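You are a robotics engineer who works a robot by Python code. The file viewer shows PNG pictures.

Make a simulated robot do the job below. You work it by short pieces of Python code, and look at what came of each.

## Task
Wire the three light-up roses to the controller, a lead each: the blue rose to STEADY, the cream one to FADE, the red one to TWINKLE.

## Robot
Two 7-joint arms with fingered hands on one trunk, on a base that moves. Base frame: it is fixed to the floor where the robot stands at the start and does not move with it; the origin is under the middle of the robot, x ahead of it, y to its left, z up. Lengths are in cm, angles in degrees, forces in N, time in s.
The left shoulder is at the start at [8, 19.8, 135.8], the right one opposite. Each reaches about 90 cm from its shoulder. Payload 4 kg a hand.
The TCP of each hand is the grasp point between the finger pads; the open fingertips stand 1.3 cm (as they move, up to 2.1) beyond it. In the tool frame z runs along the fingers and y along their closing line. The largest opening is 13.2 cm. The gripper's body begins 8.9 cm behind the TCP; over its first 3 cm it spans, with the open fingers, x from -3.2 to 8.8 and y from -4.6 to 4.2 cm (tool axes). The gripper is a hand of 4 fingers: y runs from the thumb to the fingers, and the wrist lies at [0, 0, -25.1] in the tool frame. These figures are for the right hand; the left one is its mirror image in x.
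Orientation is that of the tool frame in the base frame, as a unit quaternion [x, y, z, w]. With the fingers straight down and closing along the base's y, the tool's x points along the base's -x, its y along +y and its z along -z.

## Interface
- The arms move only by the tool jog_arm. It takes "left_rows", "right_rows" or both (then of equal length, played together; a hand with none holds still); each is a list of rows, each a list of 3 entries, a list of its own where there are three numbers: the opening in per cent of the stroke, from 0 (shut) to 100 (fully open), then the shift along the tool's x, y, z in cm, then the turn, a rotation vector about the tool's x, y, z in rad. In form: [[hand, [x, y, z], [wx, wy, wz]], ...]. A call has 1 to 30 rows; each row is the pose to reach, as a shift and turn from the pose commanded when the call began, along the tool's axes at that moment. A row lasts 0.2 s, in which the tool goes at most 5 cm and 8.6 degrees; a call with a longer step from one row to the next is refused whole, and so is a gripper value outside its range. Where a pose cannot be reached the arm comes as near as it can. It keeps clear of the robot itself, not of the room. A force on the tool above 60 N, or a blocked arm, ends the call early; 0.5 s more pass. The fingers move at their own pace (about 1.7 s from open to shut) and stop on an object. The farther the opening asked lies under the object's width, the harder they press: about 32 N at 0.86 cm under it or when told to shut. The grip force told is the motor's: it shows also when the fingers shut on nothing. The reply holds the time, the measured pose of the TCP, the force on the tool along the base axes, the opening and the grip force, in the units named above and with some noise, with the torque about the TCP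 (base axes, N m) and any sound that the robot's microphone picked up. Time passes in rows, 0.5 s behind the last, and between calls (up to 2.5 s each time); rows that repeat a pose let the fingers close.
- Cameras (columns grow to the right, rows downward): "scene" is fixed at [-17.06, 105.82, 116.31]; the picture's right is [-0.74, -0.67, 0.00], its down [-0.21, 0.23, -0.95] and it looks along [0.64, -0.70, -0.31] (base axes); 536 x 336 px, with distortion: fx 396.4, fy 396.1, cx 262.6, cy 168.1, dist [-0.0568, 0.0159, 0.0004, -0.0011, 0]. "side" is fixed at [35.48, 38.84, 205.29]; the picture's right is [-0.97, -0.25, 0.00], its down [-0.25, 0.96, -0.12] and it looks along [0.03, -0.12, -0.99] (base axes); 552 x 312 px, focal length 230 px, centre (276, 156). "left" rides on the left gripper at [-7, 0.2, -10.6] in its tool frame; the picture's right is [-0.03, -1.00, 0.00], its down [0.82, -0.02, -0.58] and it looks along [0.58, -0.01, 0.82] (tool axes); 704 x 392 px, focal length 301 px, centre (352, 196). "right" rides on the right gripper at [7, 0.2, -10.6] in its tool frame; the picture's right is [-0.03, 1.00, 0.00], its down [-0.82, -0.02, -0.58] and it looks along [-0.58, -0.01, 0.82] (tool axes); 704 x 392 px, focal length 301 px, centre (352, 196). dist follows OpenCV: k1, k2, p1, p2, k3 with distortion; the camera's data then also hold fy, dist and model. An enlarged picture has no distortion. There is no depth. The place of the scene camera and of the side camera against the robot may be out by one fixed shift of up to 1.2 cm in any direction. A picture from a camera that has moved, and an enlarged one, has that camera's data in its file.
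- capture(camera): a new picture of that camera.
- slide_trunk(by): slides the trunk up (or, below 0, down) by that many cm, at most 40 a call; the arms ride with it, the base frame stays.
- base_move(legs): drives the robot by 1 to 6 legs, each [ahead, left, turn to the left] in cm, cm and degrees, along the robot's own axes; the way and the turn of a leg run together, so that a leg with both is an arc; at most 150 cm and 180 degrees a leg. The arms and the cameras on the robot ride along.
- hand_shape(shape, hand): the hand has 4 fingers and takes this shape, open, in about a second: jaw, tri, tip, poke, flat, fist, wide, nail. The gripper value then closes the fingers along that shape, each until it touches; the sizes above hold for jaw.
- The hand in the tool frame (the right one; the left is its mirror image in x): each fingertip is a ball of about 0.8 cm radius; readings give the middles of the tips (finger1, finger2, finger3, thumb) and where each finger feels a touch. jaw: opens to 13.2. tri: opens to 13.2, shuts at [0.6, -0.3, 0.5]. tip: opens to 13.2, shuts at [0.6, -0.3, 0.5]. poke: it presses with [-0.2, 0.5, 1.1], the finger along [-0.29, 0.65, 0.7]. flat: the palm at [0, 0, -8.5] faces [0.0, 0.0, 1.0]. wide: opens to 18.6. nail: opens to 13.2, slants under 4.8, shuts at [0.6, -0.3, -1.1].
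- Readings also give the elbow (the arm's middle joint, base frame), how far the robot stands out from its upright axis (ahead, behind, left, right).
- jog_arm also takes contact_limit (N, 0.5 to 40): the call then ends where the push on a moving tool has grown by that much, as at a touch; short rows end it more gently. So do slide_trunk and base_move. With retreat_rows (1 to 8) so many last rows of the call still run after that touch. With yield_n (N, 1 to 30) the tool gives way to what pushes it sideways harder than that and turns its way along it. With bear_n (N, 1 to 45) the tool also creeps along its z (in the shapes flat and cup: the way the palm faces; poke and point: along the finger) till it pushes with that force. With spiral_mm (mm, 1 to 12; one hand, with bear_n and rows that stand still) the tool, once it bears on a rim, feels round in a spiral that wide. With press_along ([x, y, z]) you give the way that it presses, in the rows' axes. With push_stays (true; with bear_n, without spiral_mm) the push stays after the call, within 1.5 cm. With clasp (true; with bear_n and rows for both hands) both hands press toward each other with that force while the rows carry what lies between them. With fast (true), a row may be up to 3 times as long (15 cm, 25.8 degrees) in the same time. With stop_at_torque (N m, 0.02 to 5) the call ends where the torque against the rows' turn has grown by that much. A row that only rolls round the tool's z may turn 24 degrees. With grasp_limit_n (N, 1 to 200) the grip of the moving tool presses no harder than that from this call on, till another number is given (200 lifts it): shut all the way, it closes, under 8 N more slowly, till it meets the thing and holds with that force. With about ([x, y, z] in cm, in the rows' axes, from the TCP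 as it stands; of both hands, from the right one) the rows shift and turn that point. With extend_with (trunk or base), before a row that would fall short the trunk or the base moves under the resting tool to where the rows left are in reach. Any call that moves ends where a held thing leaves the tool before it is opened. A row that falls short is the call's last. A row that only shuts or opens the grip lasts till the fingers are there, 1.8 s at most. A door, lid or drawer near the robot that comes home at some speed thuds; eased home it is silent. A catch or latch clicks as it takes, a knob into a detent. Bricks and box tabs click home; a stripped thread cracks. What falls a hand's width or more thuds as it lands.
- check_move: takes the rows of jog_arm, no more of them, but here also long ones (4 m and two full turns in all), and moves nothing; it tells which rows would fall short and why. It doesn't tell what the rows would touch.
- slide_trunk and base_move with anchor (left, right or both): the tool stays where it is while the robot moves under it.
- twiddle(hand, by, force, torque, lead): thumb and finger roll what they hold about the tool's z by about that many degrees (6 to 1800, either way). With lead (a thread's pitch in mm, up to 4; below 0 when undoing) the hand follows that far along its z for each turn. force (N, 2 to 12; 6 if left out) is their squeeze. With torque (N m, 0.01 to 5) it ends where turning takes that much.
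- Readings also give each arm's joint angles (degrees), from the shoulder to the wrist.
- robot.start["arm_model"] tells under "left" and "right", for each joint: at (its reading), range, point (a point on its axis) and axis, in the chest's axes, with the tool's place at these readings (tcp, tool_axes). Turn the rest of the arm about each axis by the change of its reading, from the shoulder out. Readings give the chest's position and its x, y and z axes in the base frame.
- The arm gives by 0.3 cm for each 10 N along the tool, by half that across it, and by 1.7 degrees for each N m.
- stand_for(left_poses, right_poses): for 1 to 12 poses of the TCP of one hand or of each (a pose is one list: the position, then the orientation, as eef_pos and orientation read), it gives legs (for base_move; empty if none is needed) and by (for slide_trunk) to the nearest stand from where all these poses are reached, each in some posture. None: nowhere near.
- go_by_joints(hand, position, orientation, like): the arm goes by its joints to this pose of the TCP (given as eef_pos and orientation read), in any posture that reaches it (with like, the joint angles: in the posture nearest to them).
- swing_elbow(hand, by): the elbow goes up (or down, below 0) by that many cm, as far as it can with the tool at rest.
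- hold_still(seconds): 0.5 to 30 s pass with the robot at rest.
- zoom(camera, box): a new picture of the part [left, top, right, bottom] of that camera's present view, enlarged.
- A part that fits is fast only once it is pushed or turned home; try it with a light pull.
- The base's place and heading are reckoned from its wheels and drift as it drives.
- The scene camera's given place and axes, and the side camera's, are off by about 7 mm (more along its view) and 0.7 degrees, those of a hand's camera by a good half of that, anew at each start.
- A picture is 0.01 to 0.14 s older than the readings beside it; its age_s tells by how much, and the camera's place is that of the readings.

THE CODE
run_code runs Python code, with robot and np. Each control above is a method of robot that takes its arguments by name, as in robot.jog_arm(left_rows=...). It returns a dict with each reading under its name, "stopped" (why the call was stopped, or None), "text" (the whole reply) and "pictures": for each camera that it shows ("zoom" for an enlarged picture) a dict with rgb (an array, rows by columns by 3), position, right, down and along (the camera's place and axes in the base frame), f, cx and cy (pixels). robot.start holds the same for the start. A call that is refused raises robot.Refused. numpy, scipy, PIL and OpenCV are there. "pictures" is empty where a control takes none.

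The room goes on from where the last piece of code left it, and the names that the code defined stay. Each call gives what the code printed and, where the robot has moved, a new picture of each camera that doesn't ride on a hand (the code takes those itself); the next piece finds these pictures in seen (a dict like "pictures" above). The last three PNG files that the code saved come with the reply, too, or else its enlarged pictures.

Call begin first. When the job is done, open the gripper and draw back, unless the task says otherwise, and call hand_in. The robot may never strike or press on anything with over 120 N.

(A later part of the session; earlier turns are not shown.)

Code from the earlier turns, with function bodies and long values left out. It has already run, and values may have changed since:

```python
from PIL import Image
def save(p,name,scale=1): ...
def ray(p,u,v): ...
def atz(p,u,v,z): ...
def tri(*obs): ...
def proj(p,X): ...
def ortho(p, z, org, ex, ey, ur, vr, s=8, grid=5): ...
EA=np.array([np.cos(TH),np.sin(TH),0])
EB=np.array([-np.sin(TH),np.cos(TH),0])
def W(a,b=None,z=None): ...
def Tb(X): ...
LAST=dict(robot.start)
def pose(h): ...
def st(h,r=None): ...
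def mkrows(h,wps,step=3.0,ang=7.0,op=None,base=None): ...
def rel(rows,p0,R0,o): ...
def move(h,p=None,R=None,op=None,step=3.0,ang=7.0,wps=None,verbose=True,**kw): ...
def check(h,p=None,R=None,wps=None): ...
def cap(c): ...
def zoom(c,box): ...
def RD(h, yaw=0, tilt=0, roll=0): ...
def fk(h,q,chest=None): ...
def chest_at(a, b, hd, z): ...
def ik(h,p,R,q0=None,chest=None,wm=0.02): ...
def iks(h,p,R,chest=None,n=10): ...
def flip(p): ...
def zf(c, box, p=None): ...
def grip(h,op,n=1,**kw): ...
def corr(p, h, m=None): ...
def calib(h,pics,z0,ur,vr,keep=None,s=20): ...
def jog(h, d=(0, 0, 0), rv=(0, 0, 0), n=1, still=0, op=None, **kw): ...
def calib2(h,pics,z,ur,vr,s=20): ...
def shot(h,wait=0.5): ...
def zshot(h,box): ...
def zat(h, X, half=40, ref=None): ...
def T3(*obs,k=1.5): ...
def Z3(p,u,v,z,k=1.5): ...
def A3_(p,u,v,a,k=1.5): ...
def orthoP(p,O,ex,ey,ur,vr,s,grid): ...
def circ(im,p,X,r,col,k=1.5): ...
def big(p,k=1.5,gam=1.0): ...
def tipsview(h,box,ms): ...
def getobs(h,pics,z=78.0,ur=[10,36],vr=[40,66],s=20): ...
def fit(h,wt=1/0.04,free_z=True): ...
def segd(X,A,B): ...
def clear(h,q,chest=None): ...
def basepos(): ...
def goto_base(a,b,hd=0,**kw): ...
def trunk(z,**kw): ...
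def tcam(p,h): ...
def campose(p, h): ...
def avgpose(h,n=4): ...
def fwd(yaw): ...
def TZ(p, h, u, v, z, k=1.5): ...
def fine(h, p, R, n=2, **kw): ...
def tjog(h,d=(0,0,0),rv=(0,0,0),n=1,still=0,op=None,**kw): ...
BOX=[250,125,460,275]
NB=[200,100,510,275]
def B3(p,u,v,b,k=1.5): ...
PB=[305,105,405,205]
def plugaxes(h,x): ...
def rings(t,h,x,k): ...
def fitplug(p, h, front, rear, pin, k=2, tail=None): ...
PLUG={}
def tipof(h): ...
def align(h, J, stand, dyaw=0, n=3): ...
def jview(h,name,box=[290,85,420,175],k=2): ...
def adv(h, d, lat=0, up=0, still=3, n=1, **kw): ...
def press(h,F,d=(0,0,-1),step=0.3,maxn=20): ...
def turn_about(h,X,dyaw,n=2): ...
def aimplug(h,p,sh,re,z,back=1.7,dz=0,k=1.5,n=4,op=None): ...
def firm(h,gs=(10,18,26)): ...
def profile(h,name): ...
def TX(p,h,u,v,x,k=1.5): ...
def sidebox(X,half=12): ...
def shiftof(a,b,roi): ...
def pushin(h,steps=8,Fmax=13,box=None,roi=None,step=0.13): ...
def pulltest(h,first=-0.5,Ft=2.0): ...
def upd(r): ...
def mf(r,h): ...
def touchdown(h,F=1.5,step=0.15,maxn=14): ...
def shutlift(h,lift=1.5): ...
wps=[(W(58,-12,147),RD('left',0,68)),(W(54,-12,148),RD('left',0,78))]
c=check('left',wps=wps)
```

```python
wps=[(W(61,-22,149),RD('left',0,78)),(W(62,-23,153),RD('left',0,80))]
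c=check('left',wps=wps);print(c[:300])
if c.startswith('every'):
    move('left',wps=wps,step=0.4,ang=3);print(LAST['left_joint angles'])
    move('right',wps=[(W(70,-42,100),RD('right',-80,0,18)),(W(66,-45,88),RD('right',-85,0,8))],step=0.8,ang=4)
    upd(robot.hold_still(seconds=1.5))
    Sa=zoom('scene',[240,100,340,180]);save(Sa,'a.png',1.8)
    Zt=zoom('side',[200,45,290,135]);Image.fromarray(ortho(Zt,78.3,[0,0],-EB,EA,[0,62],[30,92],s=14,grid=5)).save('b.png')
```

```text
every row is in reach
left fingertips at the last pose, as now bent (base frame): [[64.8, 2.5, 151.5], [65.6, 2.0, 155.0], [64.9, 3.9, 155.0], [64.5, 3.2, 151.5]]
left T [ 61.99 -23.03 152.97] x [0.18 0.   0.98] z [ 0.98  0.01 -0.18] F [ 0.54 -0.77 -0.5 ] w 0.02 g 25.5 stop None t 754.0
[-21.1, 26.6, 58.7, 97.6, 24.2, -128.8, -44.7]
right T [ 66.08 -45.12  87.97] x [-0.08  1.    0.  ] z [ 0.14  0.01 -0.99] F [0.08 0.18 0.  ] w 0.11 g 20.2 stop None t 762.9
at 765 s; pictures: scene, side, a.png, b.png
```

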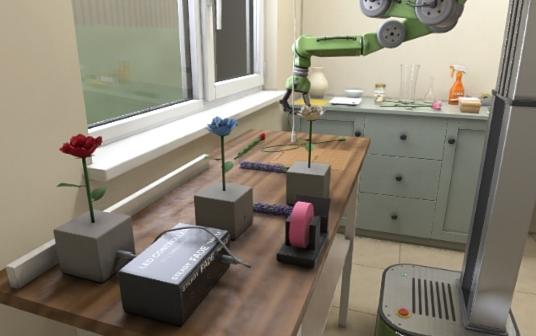

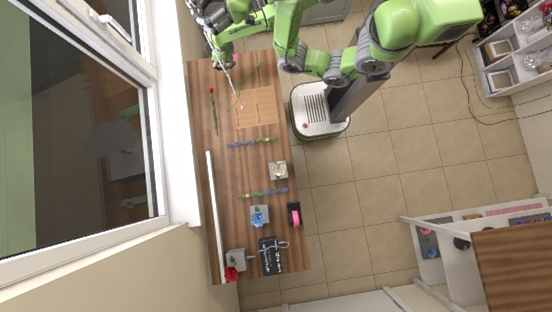

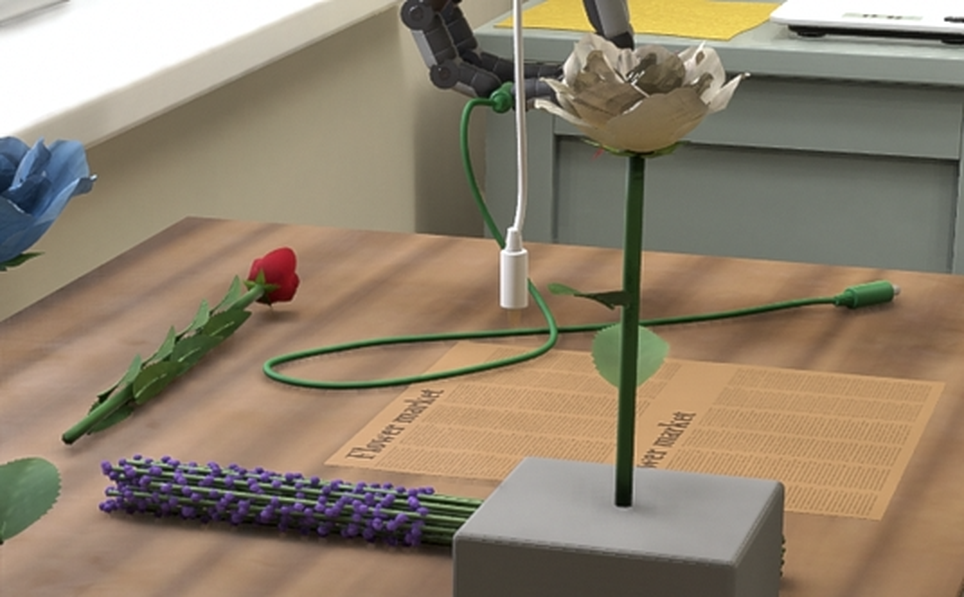

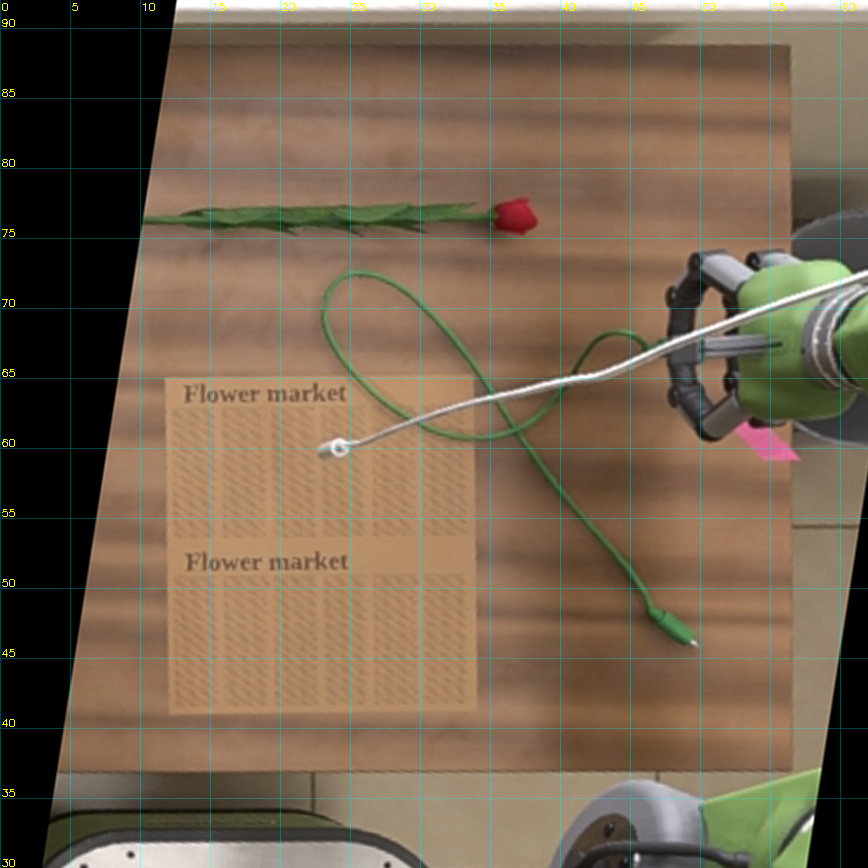

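```python
print(pose('left'),pose('right'),basepos())
```

```text
(array([ 65.98,   3.34, 153.06]), array([[ 0.16,  0.4 ,  0.9 ],
       [ 0.07, -0.92,  0.39],
       [ 0.98,  0.  , -0.17]])) (array([ 78.46, -15.45,  87.96]), array([[-0.47,  0.88,  0.12],
       [ 0.88,  0.46,  0.07],
       [ 0.  ,  0.14, -0.99]])) [  3.86 -33.06  -0.3 ]
at 765 s; pictures: none, as the robot has not moved
```

```python
print(NB,PB,BOX,PLUG)
p=cap('scene');save(p,'a.png',2)
p=cap('side');Image.fromarray(ortho(p,78,[0,0],-EB,EA,(-70,60),(25,95),8,10)).save('b.png')
Image.fromarray(big(shot('right',0))).save('c.png')
```

```text
[200, 100, 510, 275] [305, 105, 405, 205] [250, 125, 460, 275] {'right': array([-3.27, -0.02, -0.68, -0.34, -1.13])}
at 768 s; pictures: a.png, b.png, c.png
```

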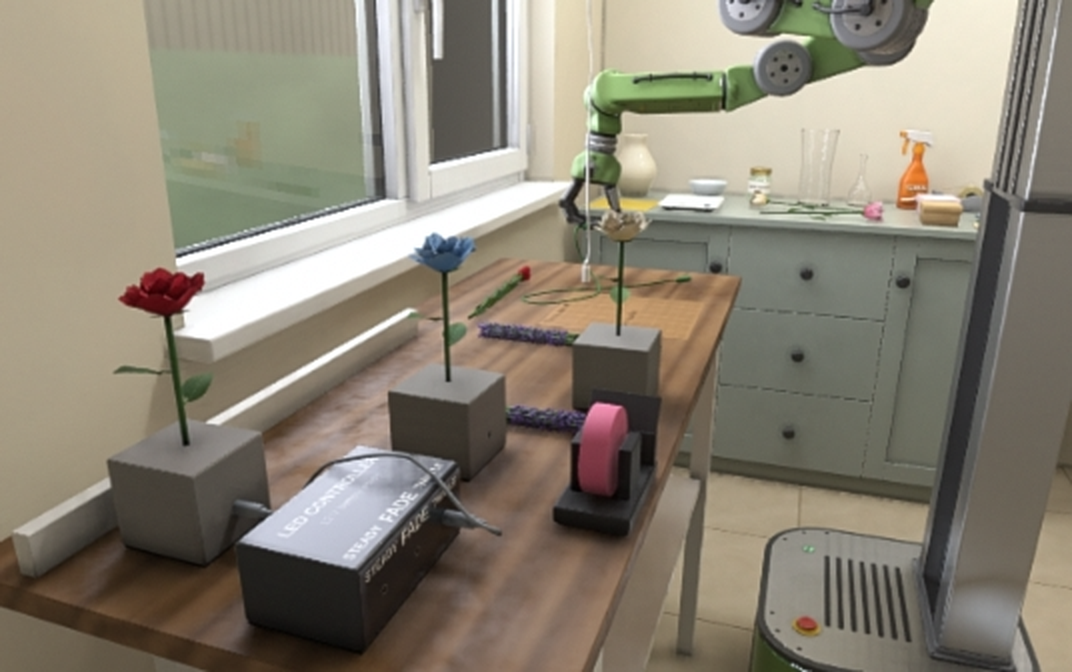

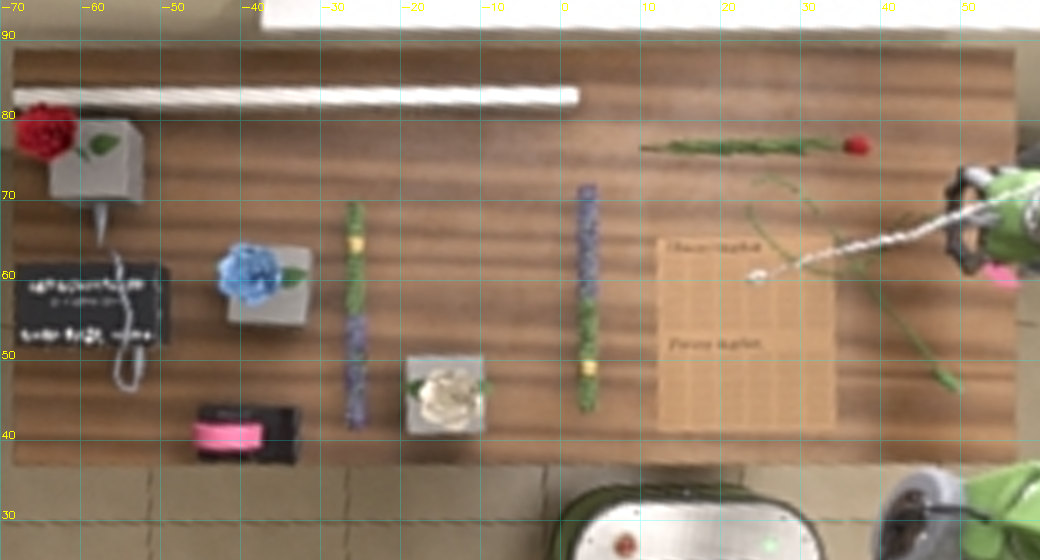

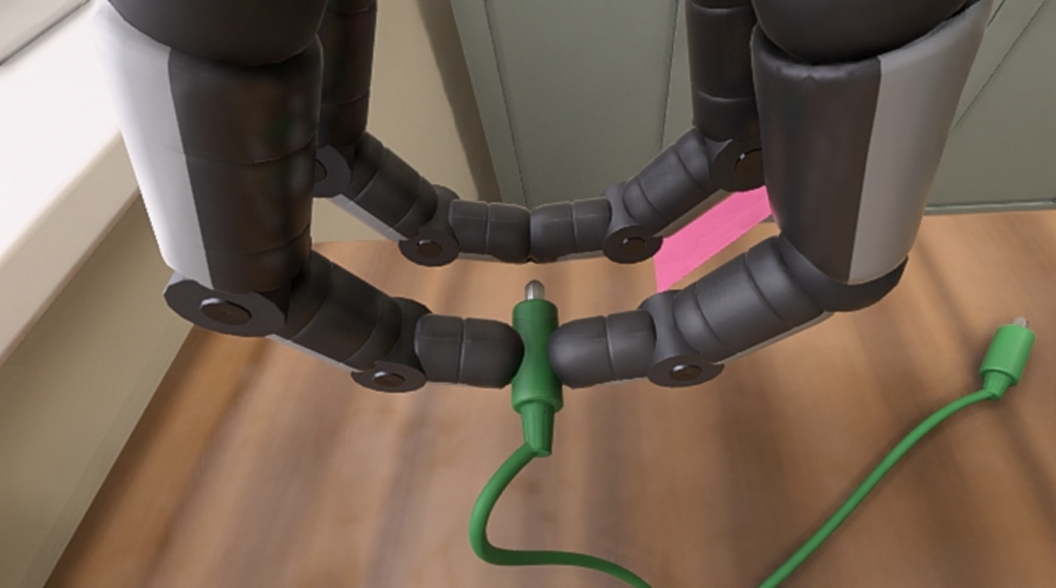

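```python
print(check('left',W(58,-22,149),RD('left',0,80)))
move('left',W(58,-22,150),RD('left',0,80),step=0.5)
upd(robot.hold_still(seconds=2))
S=cap('scene');u,v=proj(S,W(55,-21,81));Q=zoom('scene',[u-60,v-38,u+60,v+38]);Image.fromarray(big(Q,2)).save('a.png')
p=cap('side');Image.fromarray(ortho(p,78,[0,0],-EB,EA,(-10,60),(30,85),12,10)).save('b.png')
for P_,y,t in [((40,-12,132),0,70),((38,-8,128),-20,60),((38,-5,122),-20,45),((38,-5,115),0,30)]:
    print(P_,y,t,[(np.round(q),round(m)) for q,e,m in [ik('left',W(*P_),RD('left',y,t))]],ik('left',W(*P_),RD('left',y,t))[1])
```

```text
every row is in reach
left fingertips at the last pose, as now bent (base frame): [[60.6, 1.8, 147.3], [61.5, 1.3, 150.8], [60.8, 3.2, 150.8], [60.4, 2.5, 147.3]]
left T [ 57.87 -22.13 149.94] x [0.17 0.   0.98] z [ 0.98 -0.   -0.17] F [ 0.01 -0.22  0.4 ] w 0.02 g 26.0 stop None t 773.6
(40, -12, 132) 0 70 [(array([  21.,  -66.,   73.,  147.,   54., -106.,  -65.]), 0)] 2.424457867429781
(38, -8, 128) -20 60 [(array([  67.,  -48.,   72.,  131.,  139., -155.,  -52.]), 9)] 0.006533758653388721
(38, -5, 122) -20 45 [(array([  58.,  -61.,   86.,  118.,  124., -163.,  -59.]), 1)] 0.011617054896366417
(38, -5, 115) 0 30 [(array([  32.,  -57.,   73.,  126.,   80., -151.,  -48.]), 9)] 0.004634039941141888
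at 776 s; pictures: scene, side, a.png, b.png
```

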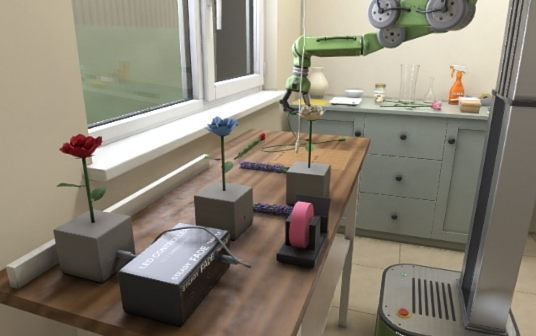

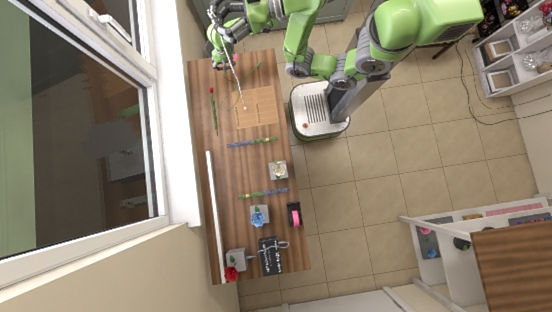

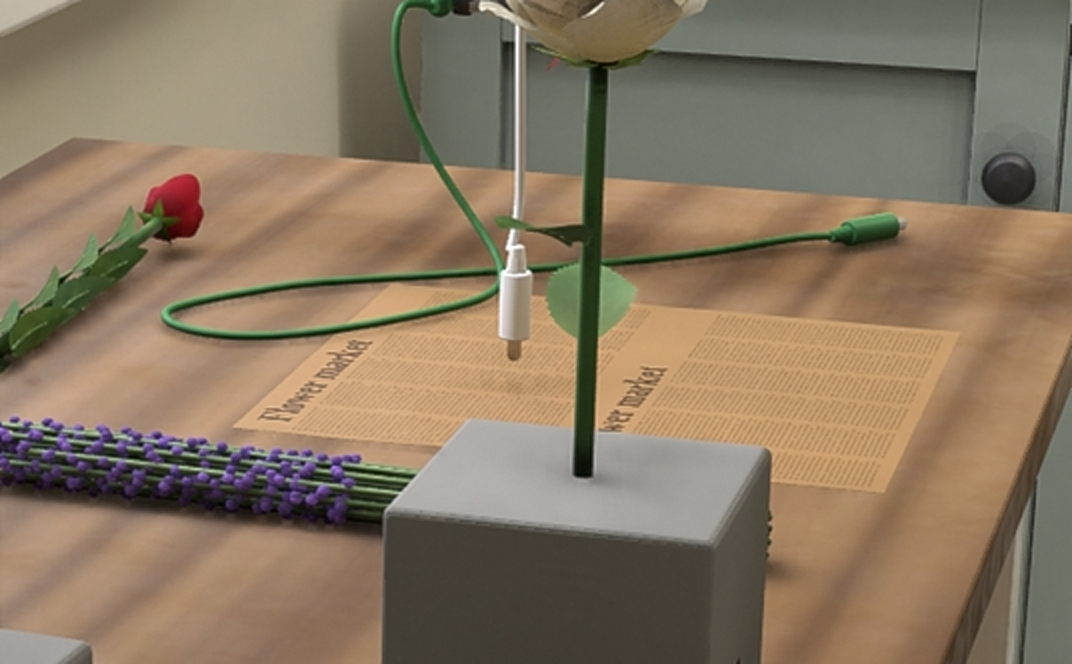

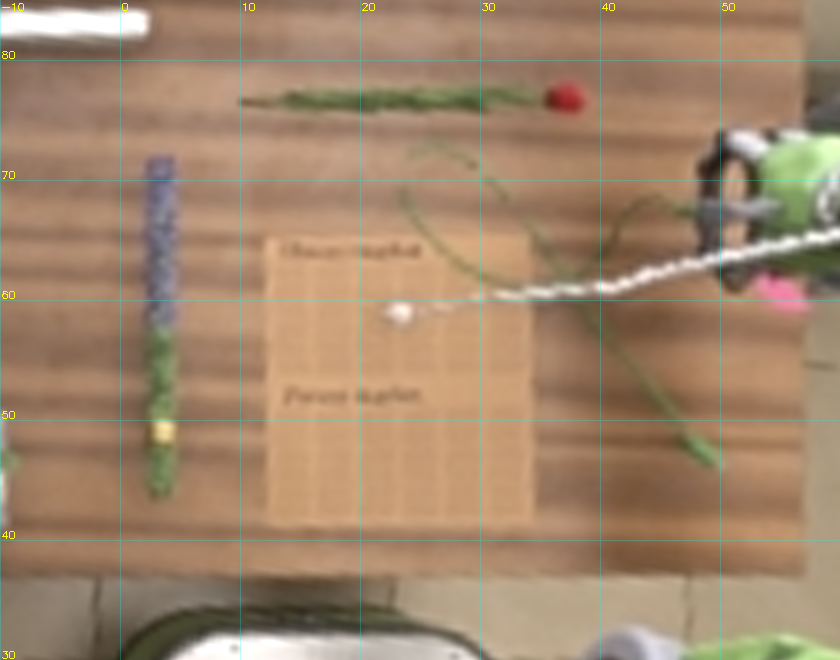

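```python
wps=[(W(56.5,-21.5,148.7),RD('left',0,80)),(W(51,-19,146),RD('left',-5,78)),(W(47,-16,141),RD('left',-10,72))]
print(check('left',wps=wps))
move('left',wps=wps,step=0.6)
upd(robot.hold_still(seconds=1))
def sv(X,name,half=38,k=2):
    S=cap('scene');u,v=proj(S,W(*X));hw=half*536/336;Q=zoom('scene',[u-hw,v-half,u+hw,v+half]);Image.fromarray(big(Q,k)).save(name);return Q
def tv(name,br=(-10,60),ar=(30,85),s=12,z=78):
    p=cap('side');Image.fromarray(ortho(p,z,[0,0],-EB,EA,br,ar,s,10)).save(name);return p
sv((55,-21,81),'a.png');tv('b.png');
```

```text
left hand would fall short: row 3 (row 3: the arm would meet the robot's body; short by 2.2 cm and 2.0 degrees; the last pose is in reach with the trunk moved by -5.0 cm; with extend_with the robot looks for a place from which the rows are in reach)
left fingertips at the last pose, as now bent (base frame): [[47.9, 3.3, 139.6], [49.2, 2.8, 143.0], [48.8, 4.7, 143.0], [47.8, 4.0, 139.6]]
short by 2.107374876563411 es: [-9.0, 15.1, 44.5, 28.0, 28.0, -95.0, 32.6]
right_elbow: [49.07, -33.27, 117.84]
left joints allow a turn about the tool's z of: [150.0, -220.0]
trunk travel left (down, up): [-81.0, 3.0]
robot x, y, heading: [16.57, -28.87, 22.9]
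stands out: [67.8, 27.5, 27.5, 27.5]
chest position: [16.9, -28.66, 139.59]
chest axes: [[0.9222, 0.3866, -0.002], [-0.3866, 0.9222, -0.0003], [0.0017, 0.0011, 1.0]]
left T [ 48.43 -16.73 142.37] x [ 0.27 -0.04  0.96] z [ 0.95 -0.14 -0.28] F [0.04 0.09 0.1 ] w 0.02 g 25.8 stop None t 784.4
at 786 s; pictures: scene, side, a.png, b.png
```

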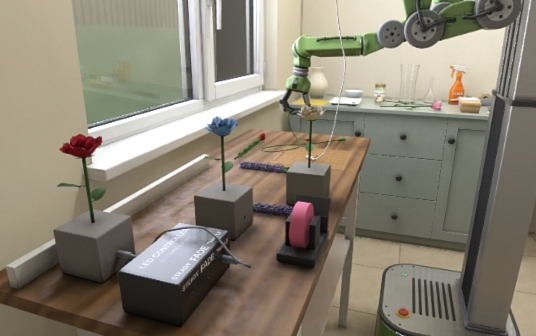

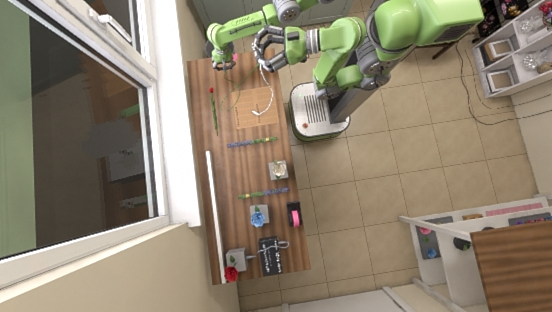

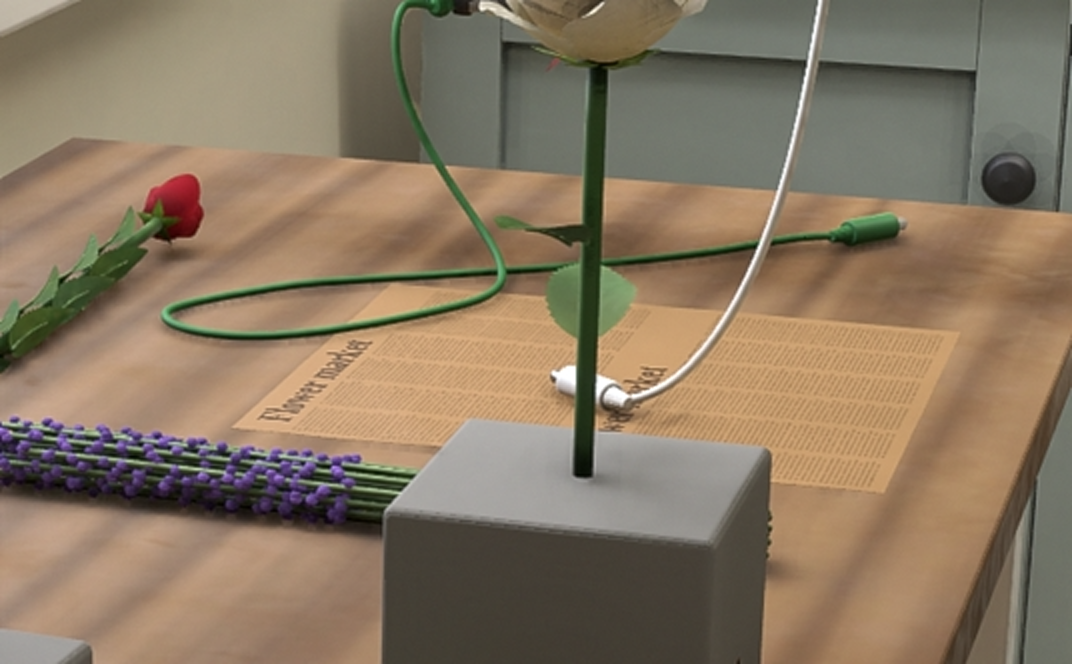

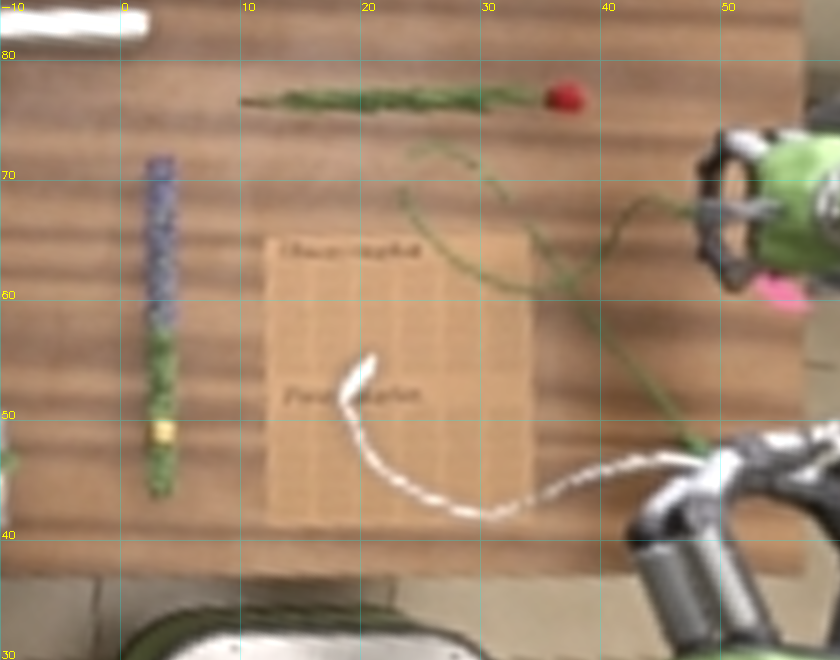

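```python
wps=[(W(50,-8,138),RD('left',0,70)),(W(48,2,130),RD('left',10,58))]
print(check('left',wps=wps))
q,e,m=ik('left',*wps[-1]);print(q,e,m,clear('left',q))
```

```text
every row is in reach
left fingertips at the last pose, as now bent (base frame): [[41.6, 19.4, 129.2], [43.7, 19.8, 132.3], [42.6, 21.5, 132.3], [41.3, 20.0, 129.2]]
[  38.09  -25.68   70.07  119.71   76.6  -137.65  -45.48] 0.001028872961028396 24.92684971511376 {'cream': np.float64(25.1), 'blue': np.float64(38.9), 'red': np.float64(59.9)}
at 786 s; pictures: scene, side
```

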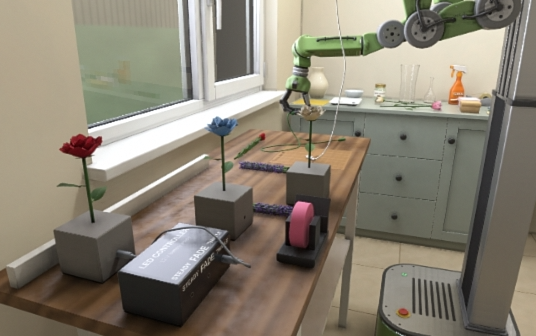

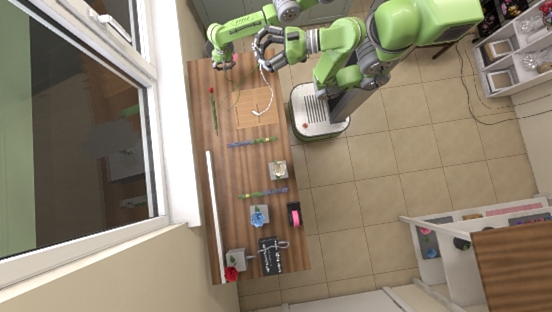

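```python
move('left',wps=wps,step=1.2,ang=4)
trunk(135,anchor='right')
print(check('right',W(65,-44,81),RD('right',-75,0,0)))
move('right',W(65,-44,81),RD('right',-75,0,0),step=1,ang=3)
sv((58,-30,81),'a.png',half=50);tv('b.png');Image.fromarray(big(shot('right',0.5))).save('c.png')
```

```text
left T [ 47.85   2.18 130.12] x [0.53 0.09 0.85] z [ 0.83  0.15 -0.53] F [ 0.43  0.25 -0.7 ] w 0.0 g 26.2 stop None t 790.4
chest 135.57 None
every row is in reach
right fingertips at the last pose, as now bent (base frame): [[76.7, -12.9, 82.1], [78.6, -16.0, 82.2], [77.8, -16.6, 82.2], [75.2, -14.1, 82.1]]
right T [ 64.95 -43.9   80.95] x [-0.26  0.97 -0.  ] z [-0. -0. -1.] F [-1.39  0.81  0.3 ] w 0.11 g 19.7 stop None t 794.2
at 796 s; pictures: scene, side, a.png, b.png, c.png
```

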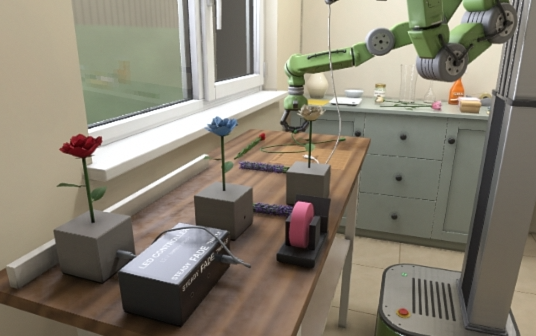

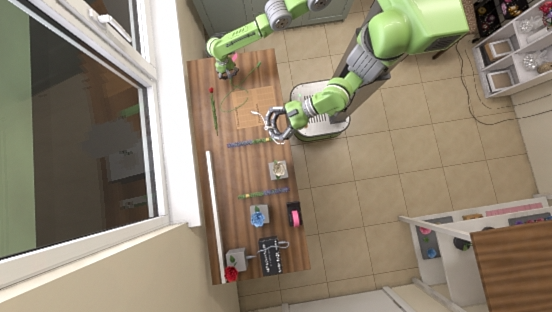

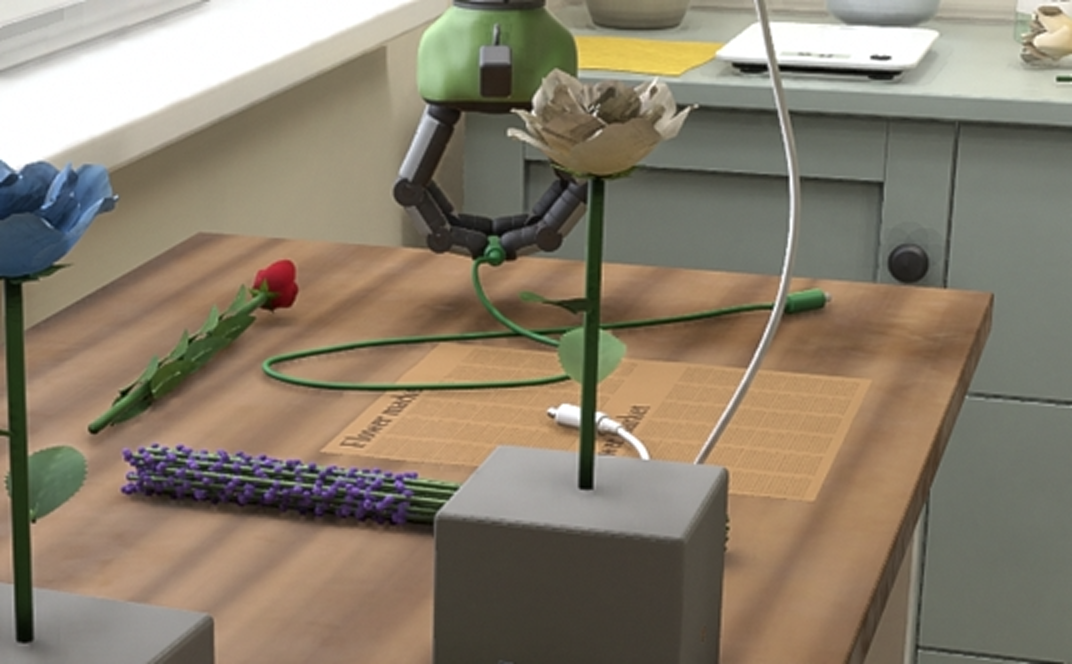

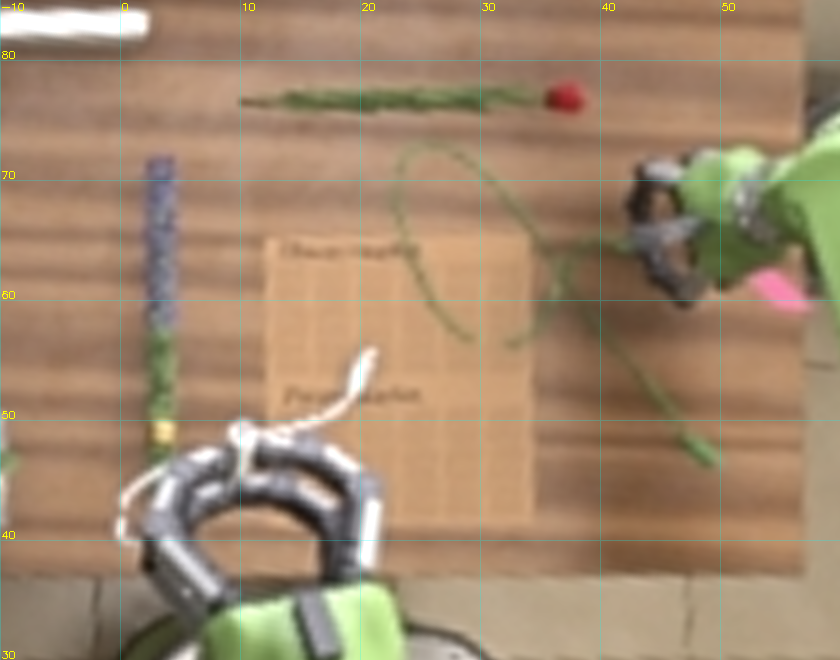

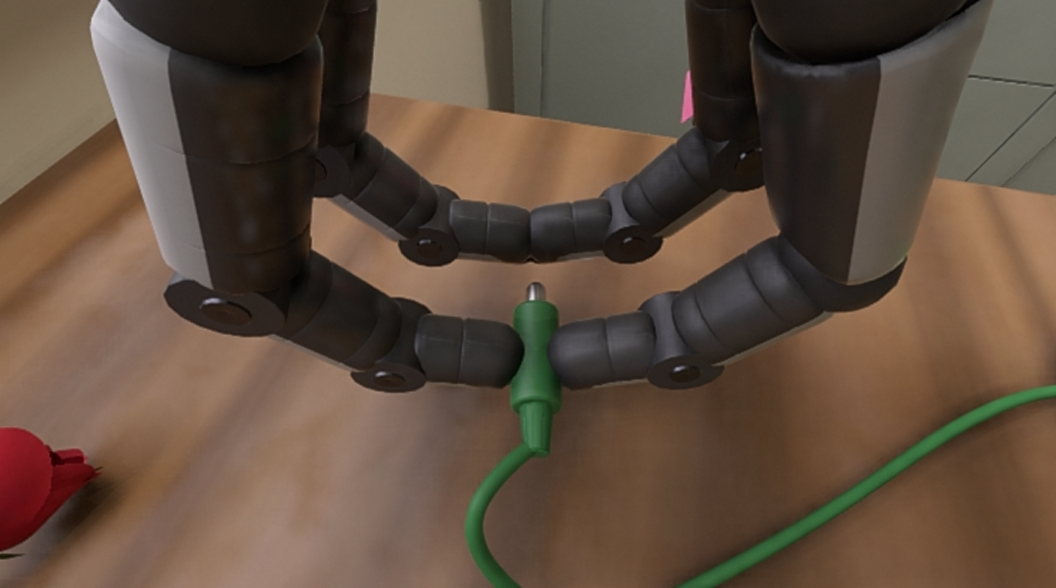

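```python
h='right'
move(h,W(65,-45,78.6),RD(h,-72,0,0),step=0.6,ang=2)
r=tjog(h,(0,0,0),still=3);print(mf(r,h))
f0=mf(r,h)[2]
touchdown(h,F=f0+1.2,maxn=7)
grip(h,20,n=4)
r=tjog(h,(0,0,-4),n=4,still=1,contact_limit=6);print(r['stopped'])
Image.fromarray(big(shot('right',0.5))).save('c.png')
```

```text
right T [ 64.97 -45.12  78.8 ] x [-0.31  0.95  0.  ] z [ 0.  0. -1.] F [ 0.01 -0.98 -0.6 ] w 0.11 g 19.6 stop None t 799.7
[ 0.1  -0.1  -0.04]
  td 78.59 [-0.05  0.03  0.19] [[1.94, 0.51, -0.8], None, None, [1.86, -0.54, -0.93]] 
  td 78.57 [-0.11  0.06 -0.01] [[1.91, 0.48, -0.72], None, None, [1.92, -0.64, -0.85]] 
  td 78.22 [-0.12  0.13 -0.02] [[1.9, 0.53, -0.73], None, None, [1.88, -0.55, -0.94]] 
  td 78.15 [-0.12 -0.01 -0.05] [[1.93, 0.46, -0.7], None, None, [1.91, -0.62, -0.86]] 
  td 77.95 [-0.03 -0.1  -0.37] [[1.89, 0.53, -0.7], None, None, [1.88, -0.53, -0.84]] 
  td 77.9 [-0.74 -0.38  2.67] [[1.97, 0.5, -0.71], None, None, [1.92, -0.63, -0.9]] 
None
at 814 s; pictures: scene, side, c.png
```

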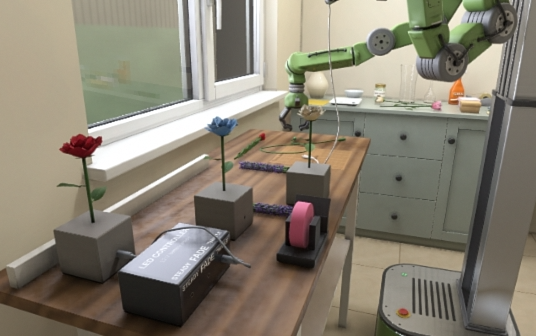

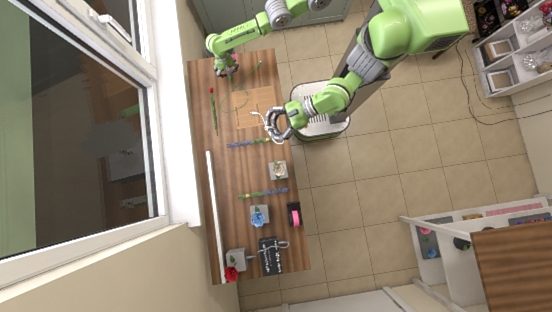

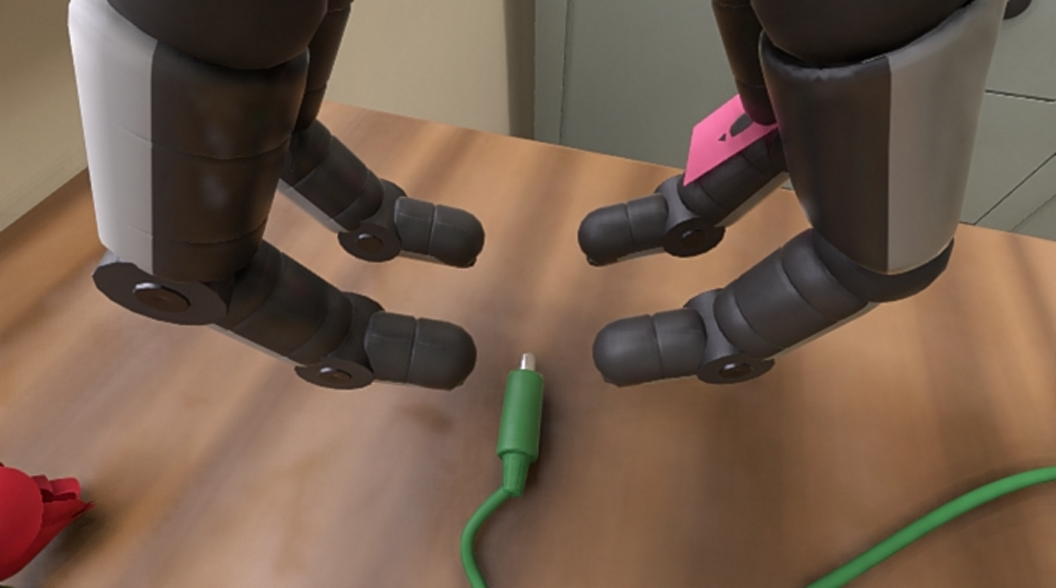

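```python
wps=[(W(63,-42,90),RD(h,-65)),(W(52,-19,88),RD(h,-35)),(W(52,-19,83),RD(h,-35))]
print(check(h,wps=wps))
move(h,wps=wps,op=28,step=2)
P=shot(h);Image.fromarray(big(P)).save('c.png')
Q=zshot(h,[250,150,460,320]);Image.fromarray(big(Q)).save('b.png')
```

```text
every row is in reach
right fingertips at the last pose, as now bent (base frame): [[53.9, 5.6, 84.2], [57.4, 4.8, 84.2], [56.5, 0.7, 84.2], [53.0, 1.5, 84.1]]
right T [ 51.77 -18.84  82.94] x [-0.82  0.57  0.  ] z [-0.  0. -1.] F [ 0.41 -0.07  0.5 ] w 3.39 g 0.1 stop None t 819.4
at 820 s; pictures: scene, side, c.png, b.png
```

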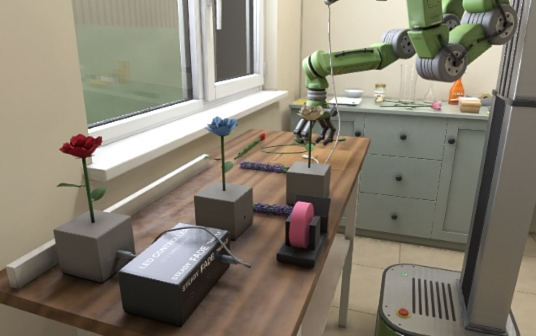

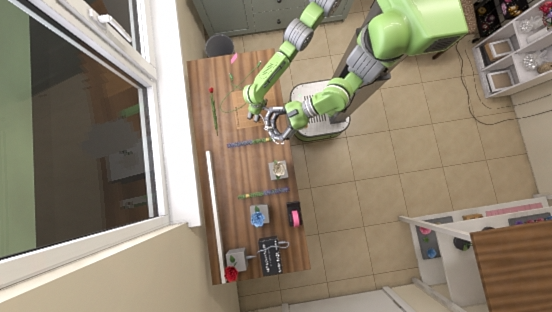

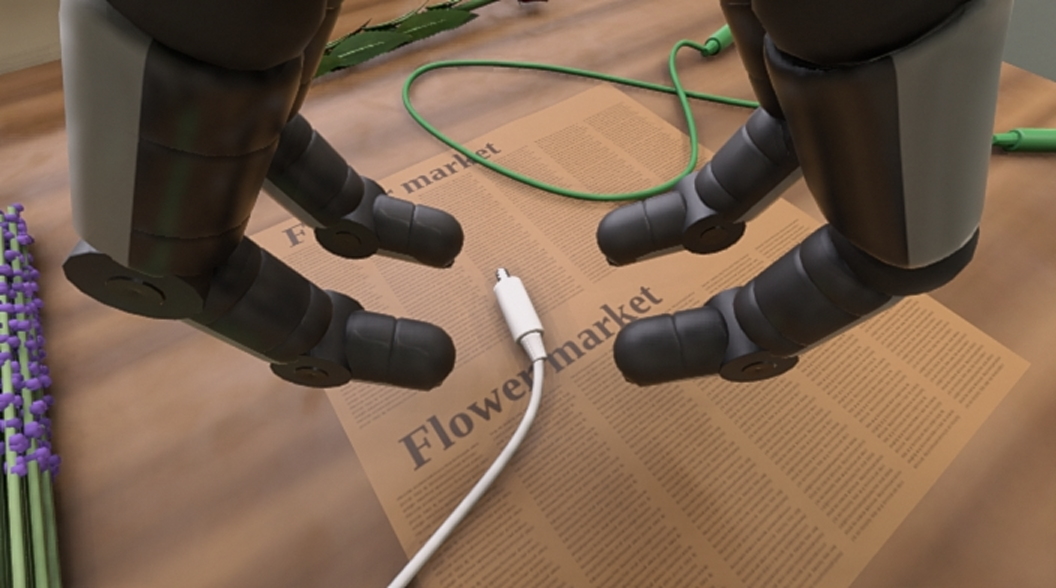

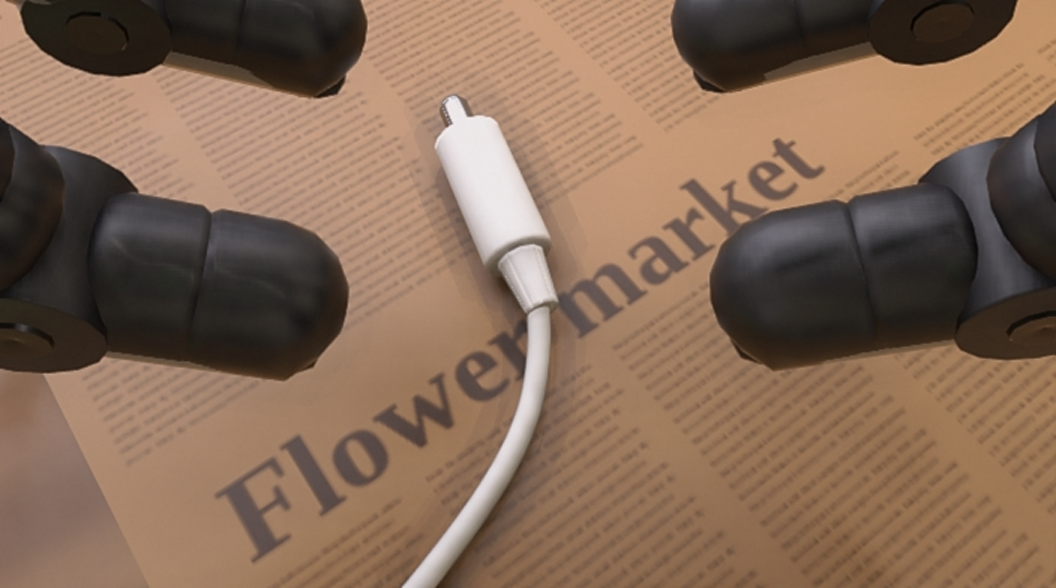

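```python
aimplug(h,Q,(467,141),(518,260),78.6,back=1.8,dz=2.8,op=28)
st(h)
upd(robot.hold_still(seconds=0.5))
Q=zshot(h,BOX);Image.fromarray(big(Q)).save('b.png')
```

```text
S [-3.95  0.89  4.25] len 2.5145731213926115 turn -19.285156943486456 shift [-0.55 -0.3 ]
right T [ 52.24 -19.5   80.38] x [-0.96  0.27  0.  ] z [-0.01 -0.   -1.  ] F [ 0.54  0.75 -1.  ] w 3.39 g 0.0 stop None t 821.2
at 822 s; pictures: scene, side, b.png
```

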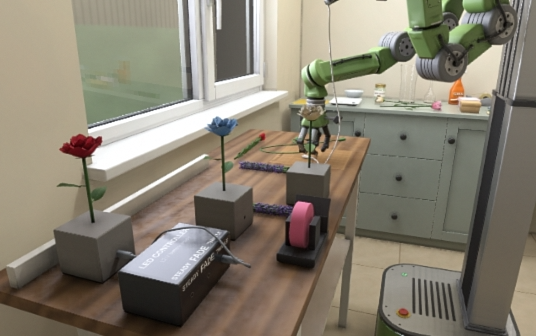

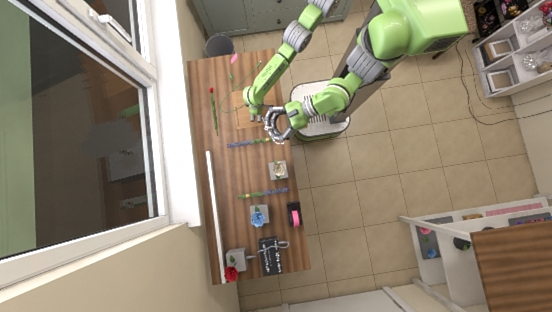

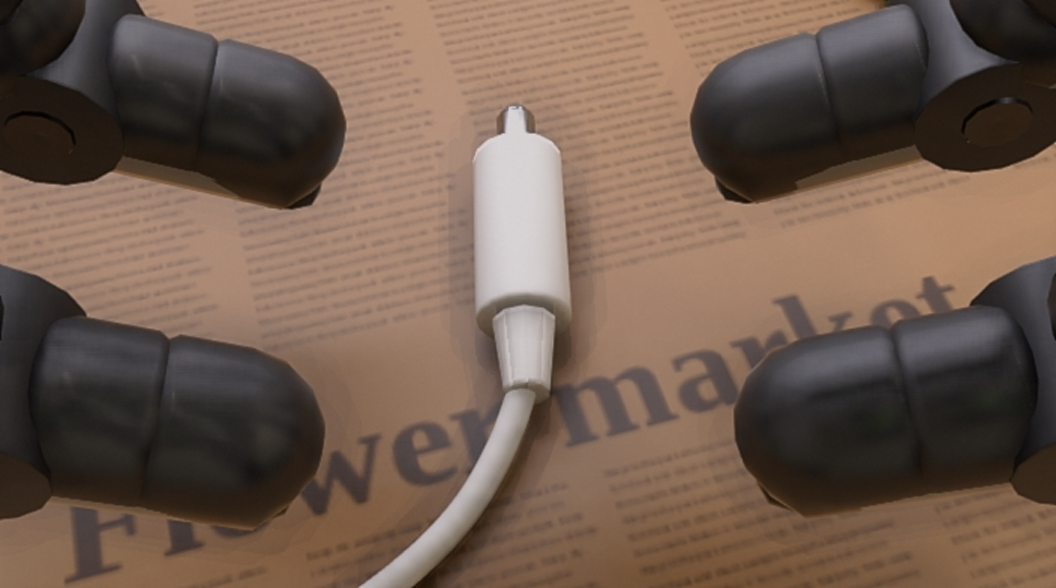

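```python
aimplug(h,Q,(517,160),(523,317),78.6,back=1.8,dz=2.2,op=28)
st(h)
grip(h,13,n=4)
touchdown(h,F=2.5,maxn=8)
Q=zshot(h,BOX);Image.fromarray(big(Q)).save('b.png')
```

```text
S [-3.74  0.    1.75] len 2.523207393974937 turn -0.3514802761641112 shift [-0.14 -0.02]
right T [ 52.43 -19.47  78.23] x [-0.96  0.27  0.  ] z [-0.01 -0.   -1.  ] F [ 0.68 -0.18 -0.1 ] w 3.39 g 0.1 stop None t 823.2
  td 78.05 [-0.05  0.25 -0.06] None 
  td 77.91 [-0.24  0.31  1.63] None 
  td 77.89 [0.75 1.3  4.19] None
at 828 s; pictures: scene, side, b.png
```

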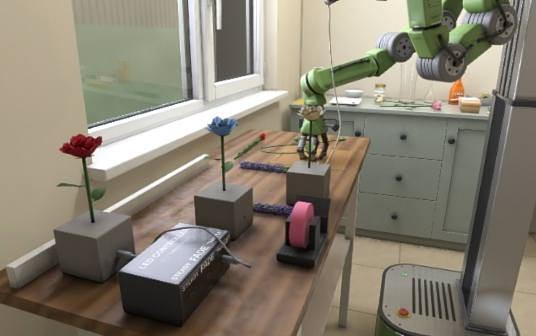

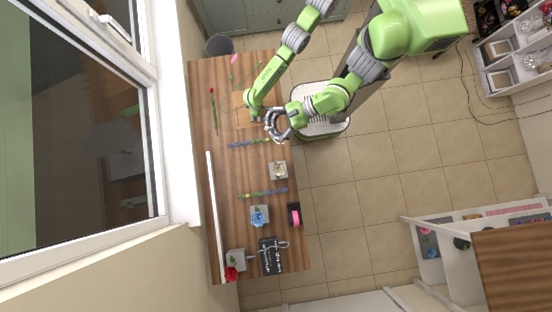

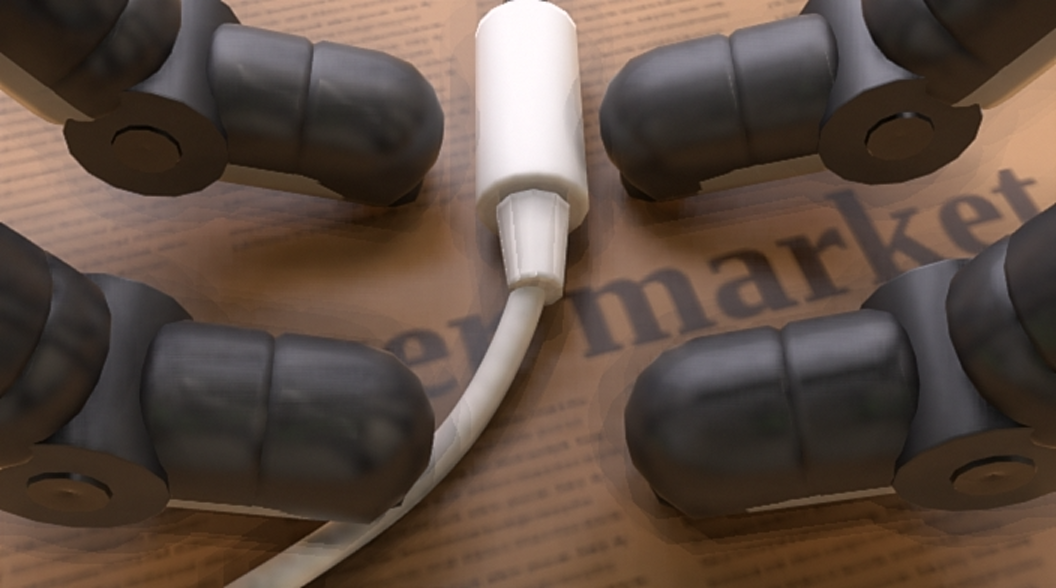

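```python
shutlift(h)
Q=zshot(h,[250,105,460,255]);Image.fromarray(big(Q)).save('b.png')
```

```text
shut None 5.2 [[1.83, 0.44, -1.21], [-1.83, 1.07, -1.09], [-1.76, -1.2, -1.14], [1.79, -0.42, -1.09]] [None, [-1.89, 0.62, -0.95], [-1.81, -0.56, -0.98], None]
 lift None 5.1 [[1.83, 0.44, -1.21], [-1.83, 1.07, -1.09], [-1.81, -1.25, -1.12], [1.79, -0.42, -1.11]] [None, [-1.85, 0.61, -0.85], [-1.81, -0.52, -0.97], None]
at 831 s; pictures: scene, side, b.png
```

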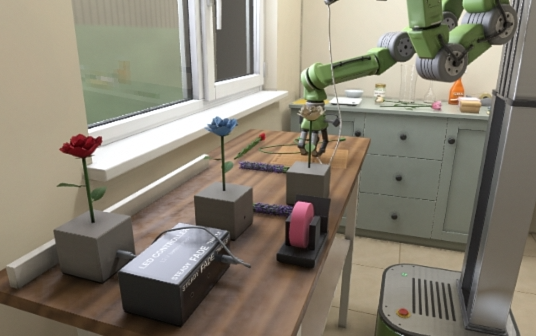

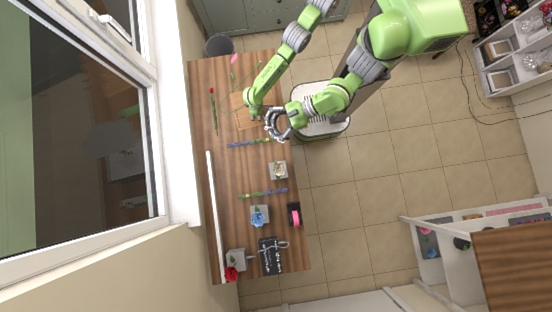

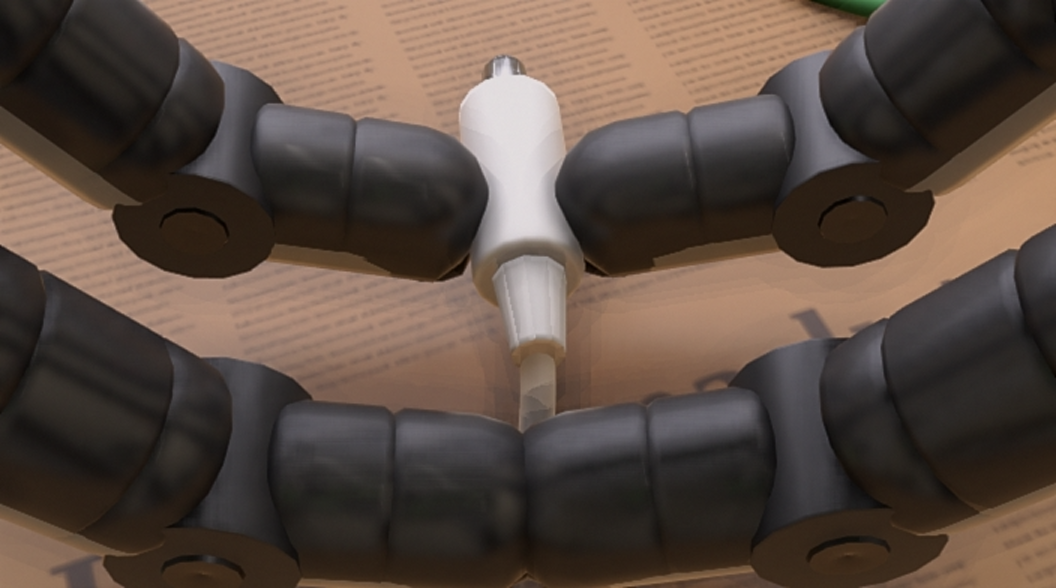

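```python
firm(h)
r=tjog(h,(0,0,-3),n=4,still=1)
Q=zshot(h,PB);Image.fromarray(big(Q,2,0.7)).save('a.png')
QL=zshot('left',PB);Image.fromarray(big(QL,2,0.7)).save('b.png')
sv((50,-12,85),'c.png',half=50);
```

```text
10 None 10.1 [[1.83, 0.49, -1.02], [-1.83, 1.07, -1.09], [-1.78, -1.12, -1.25], [1.79, -0.42, -1.11]] [None, [-1.85, 0.44, -0.89], [-1.84, -0.55, -0.95], None]
18 None 17.5 [[1.83, 0.58, -1.2], [-1.79, 1.09, -1.01], [-1.78, -1.12, -1.25], [1.73, -0.39, -1.18]] [None, [-2.02, 0.54, -0.78], [-1.81, -0.59, -0.75], None]
26 None 25.8 [[1.83, 0.58, -1.2], [-1.85, 0.96, -1.26], [-1.78, -1.12, -1.25], [1.76, -0.31, -1.26]] [None, [-1.95, 0.59, -0.8], [-1.8, -0.48, -0.78], None]
at 836 s; pictures: scene, side, a.png, b.png, c.png
```

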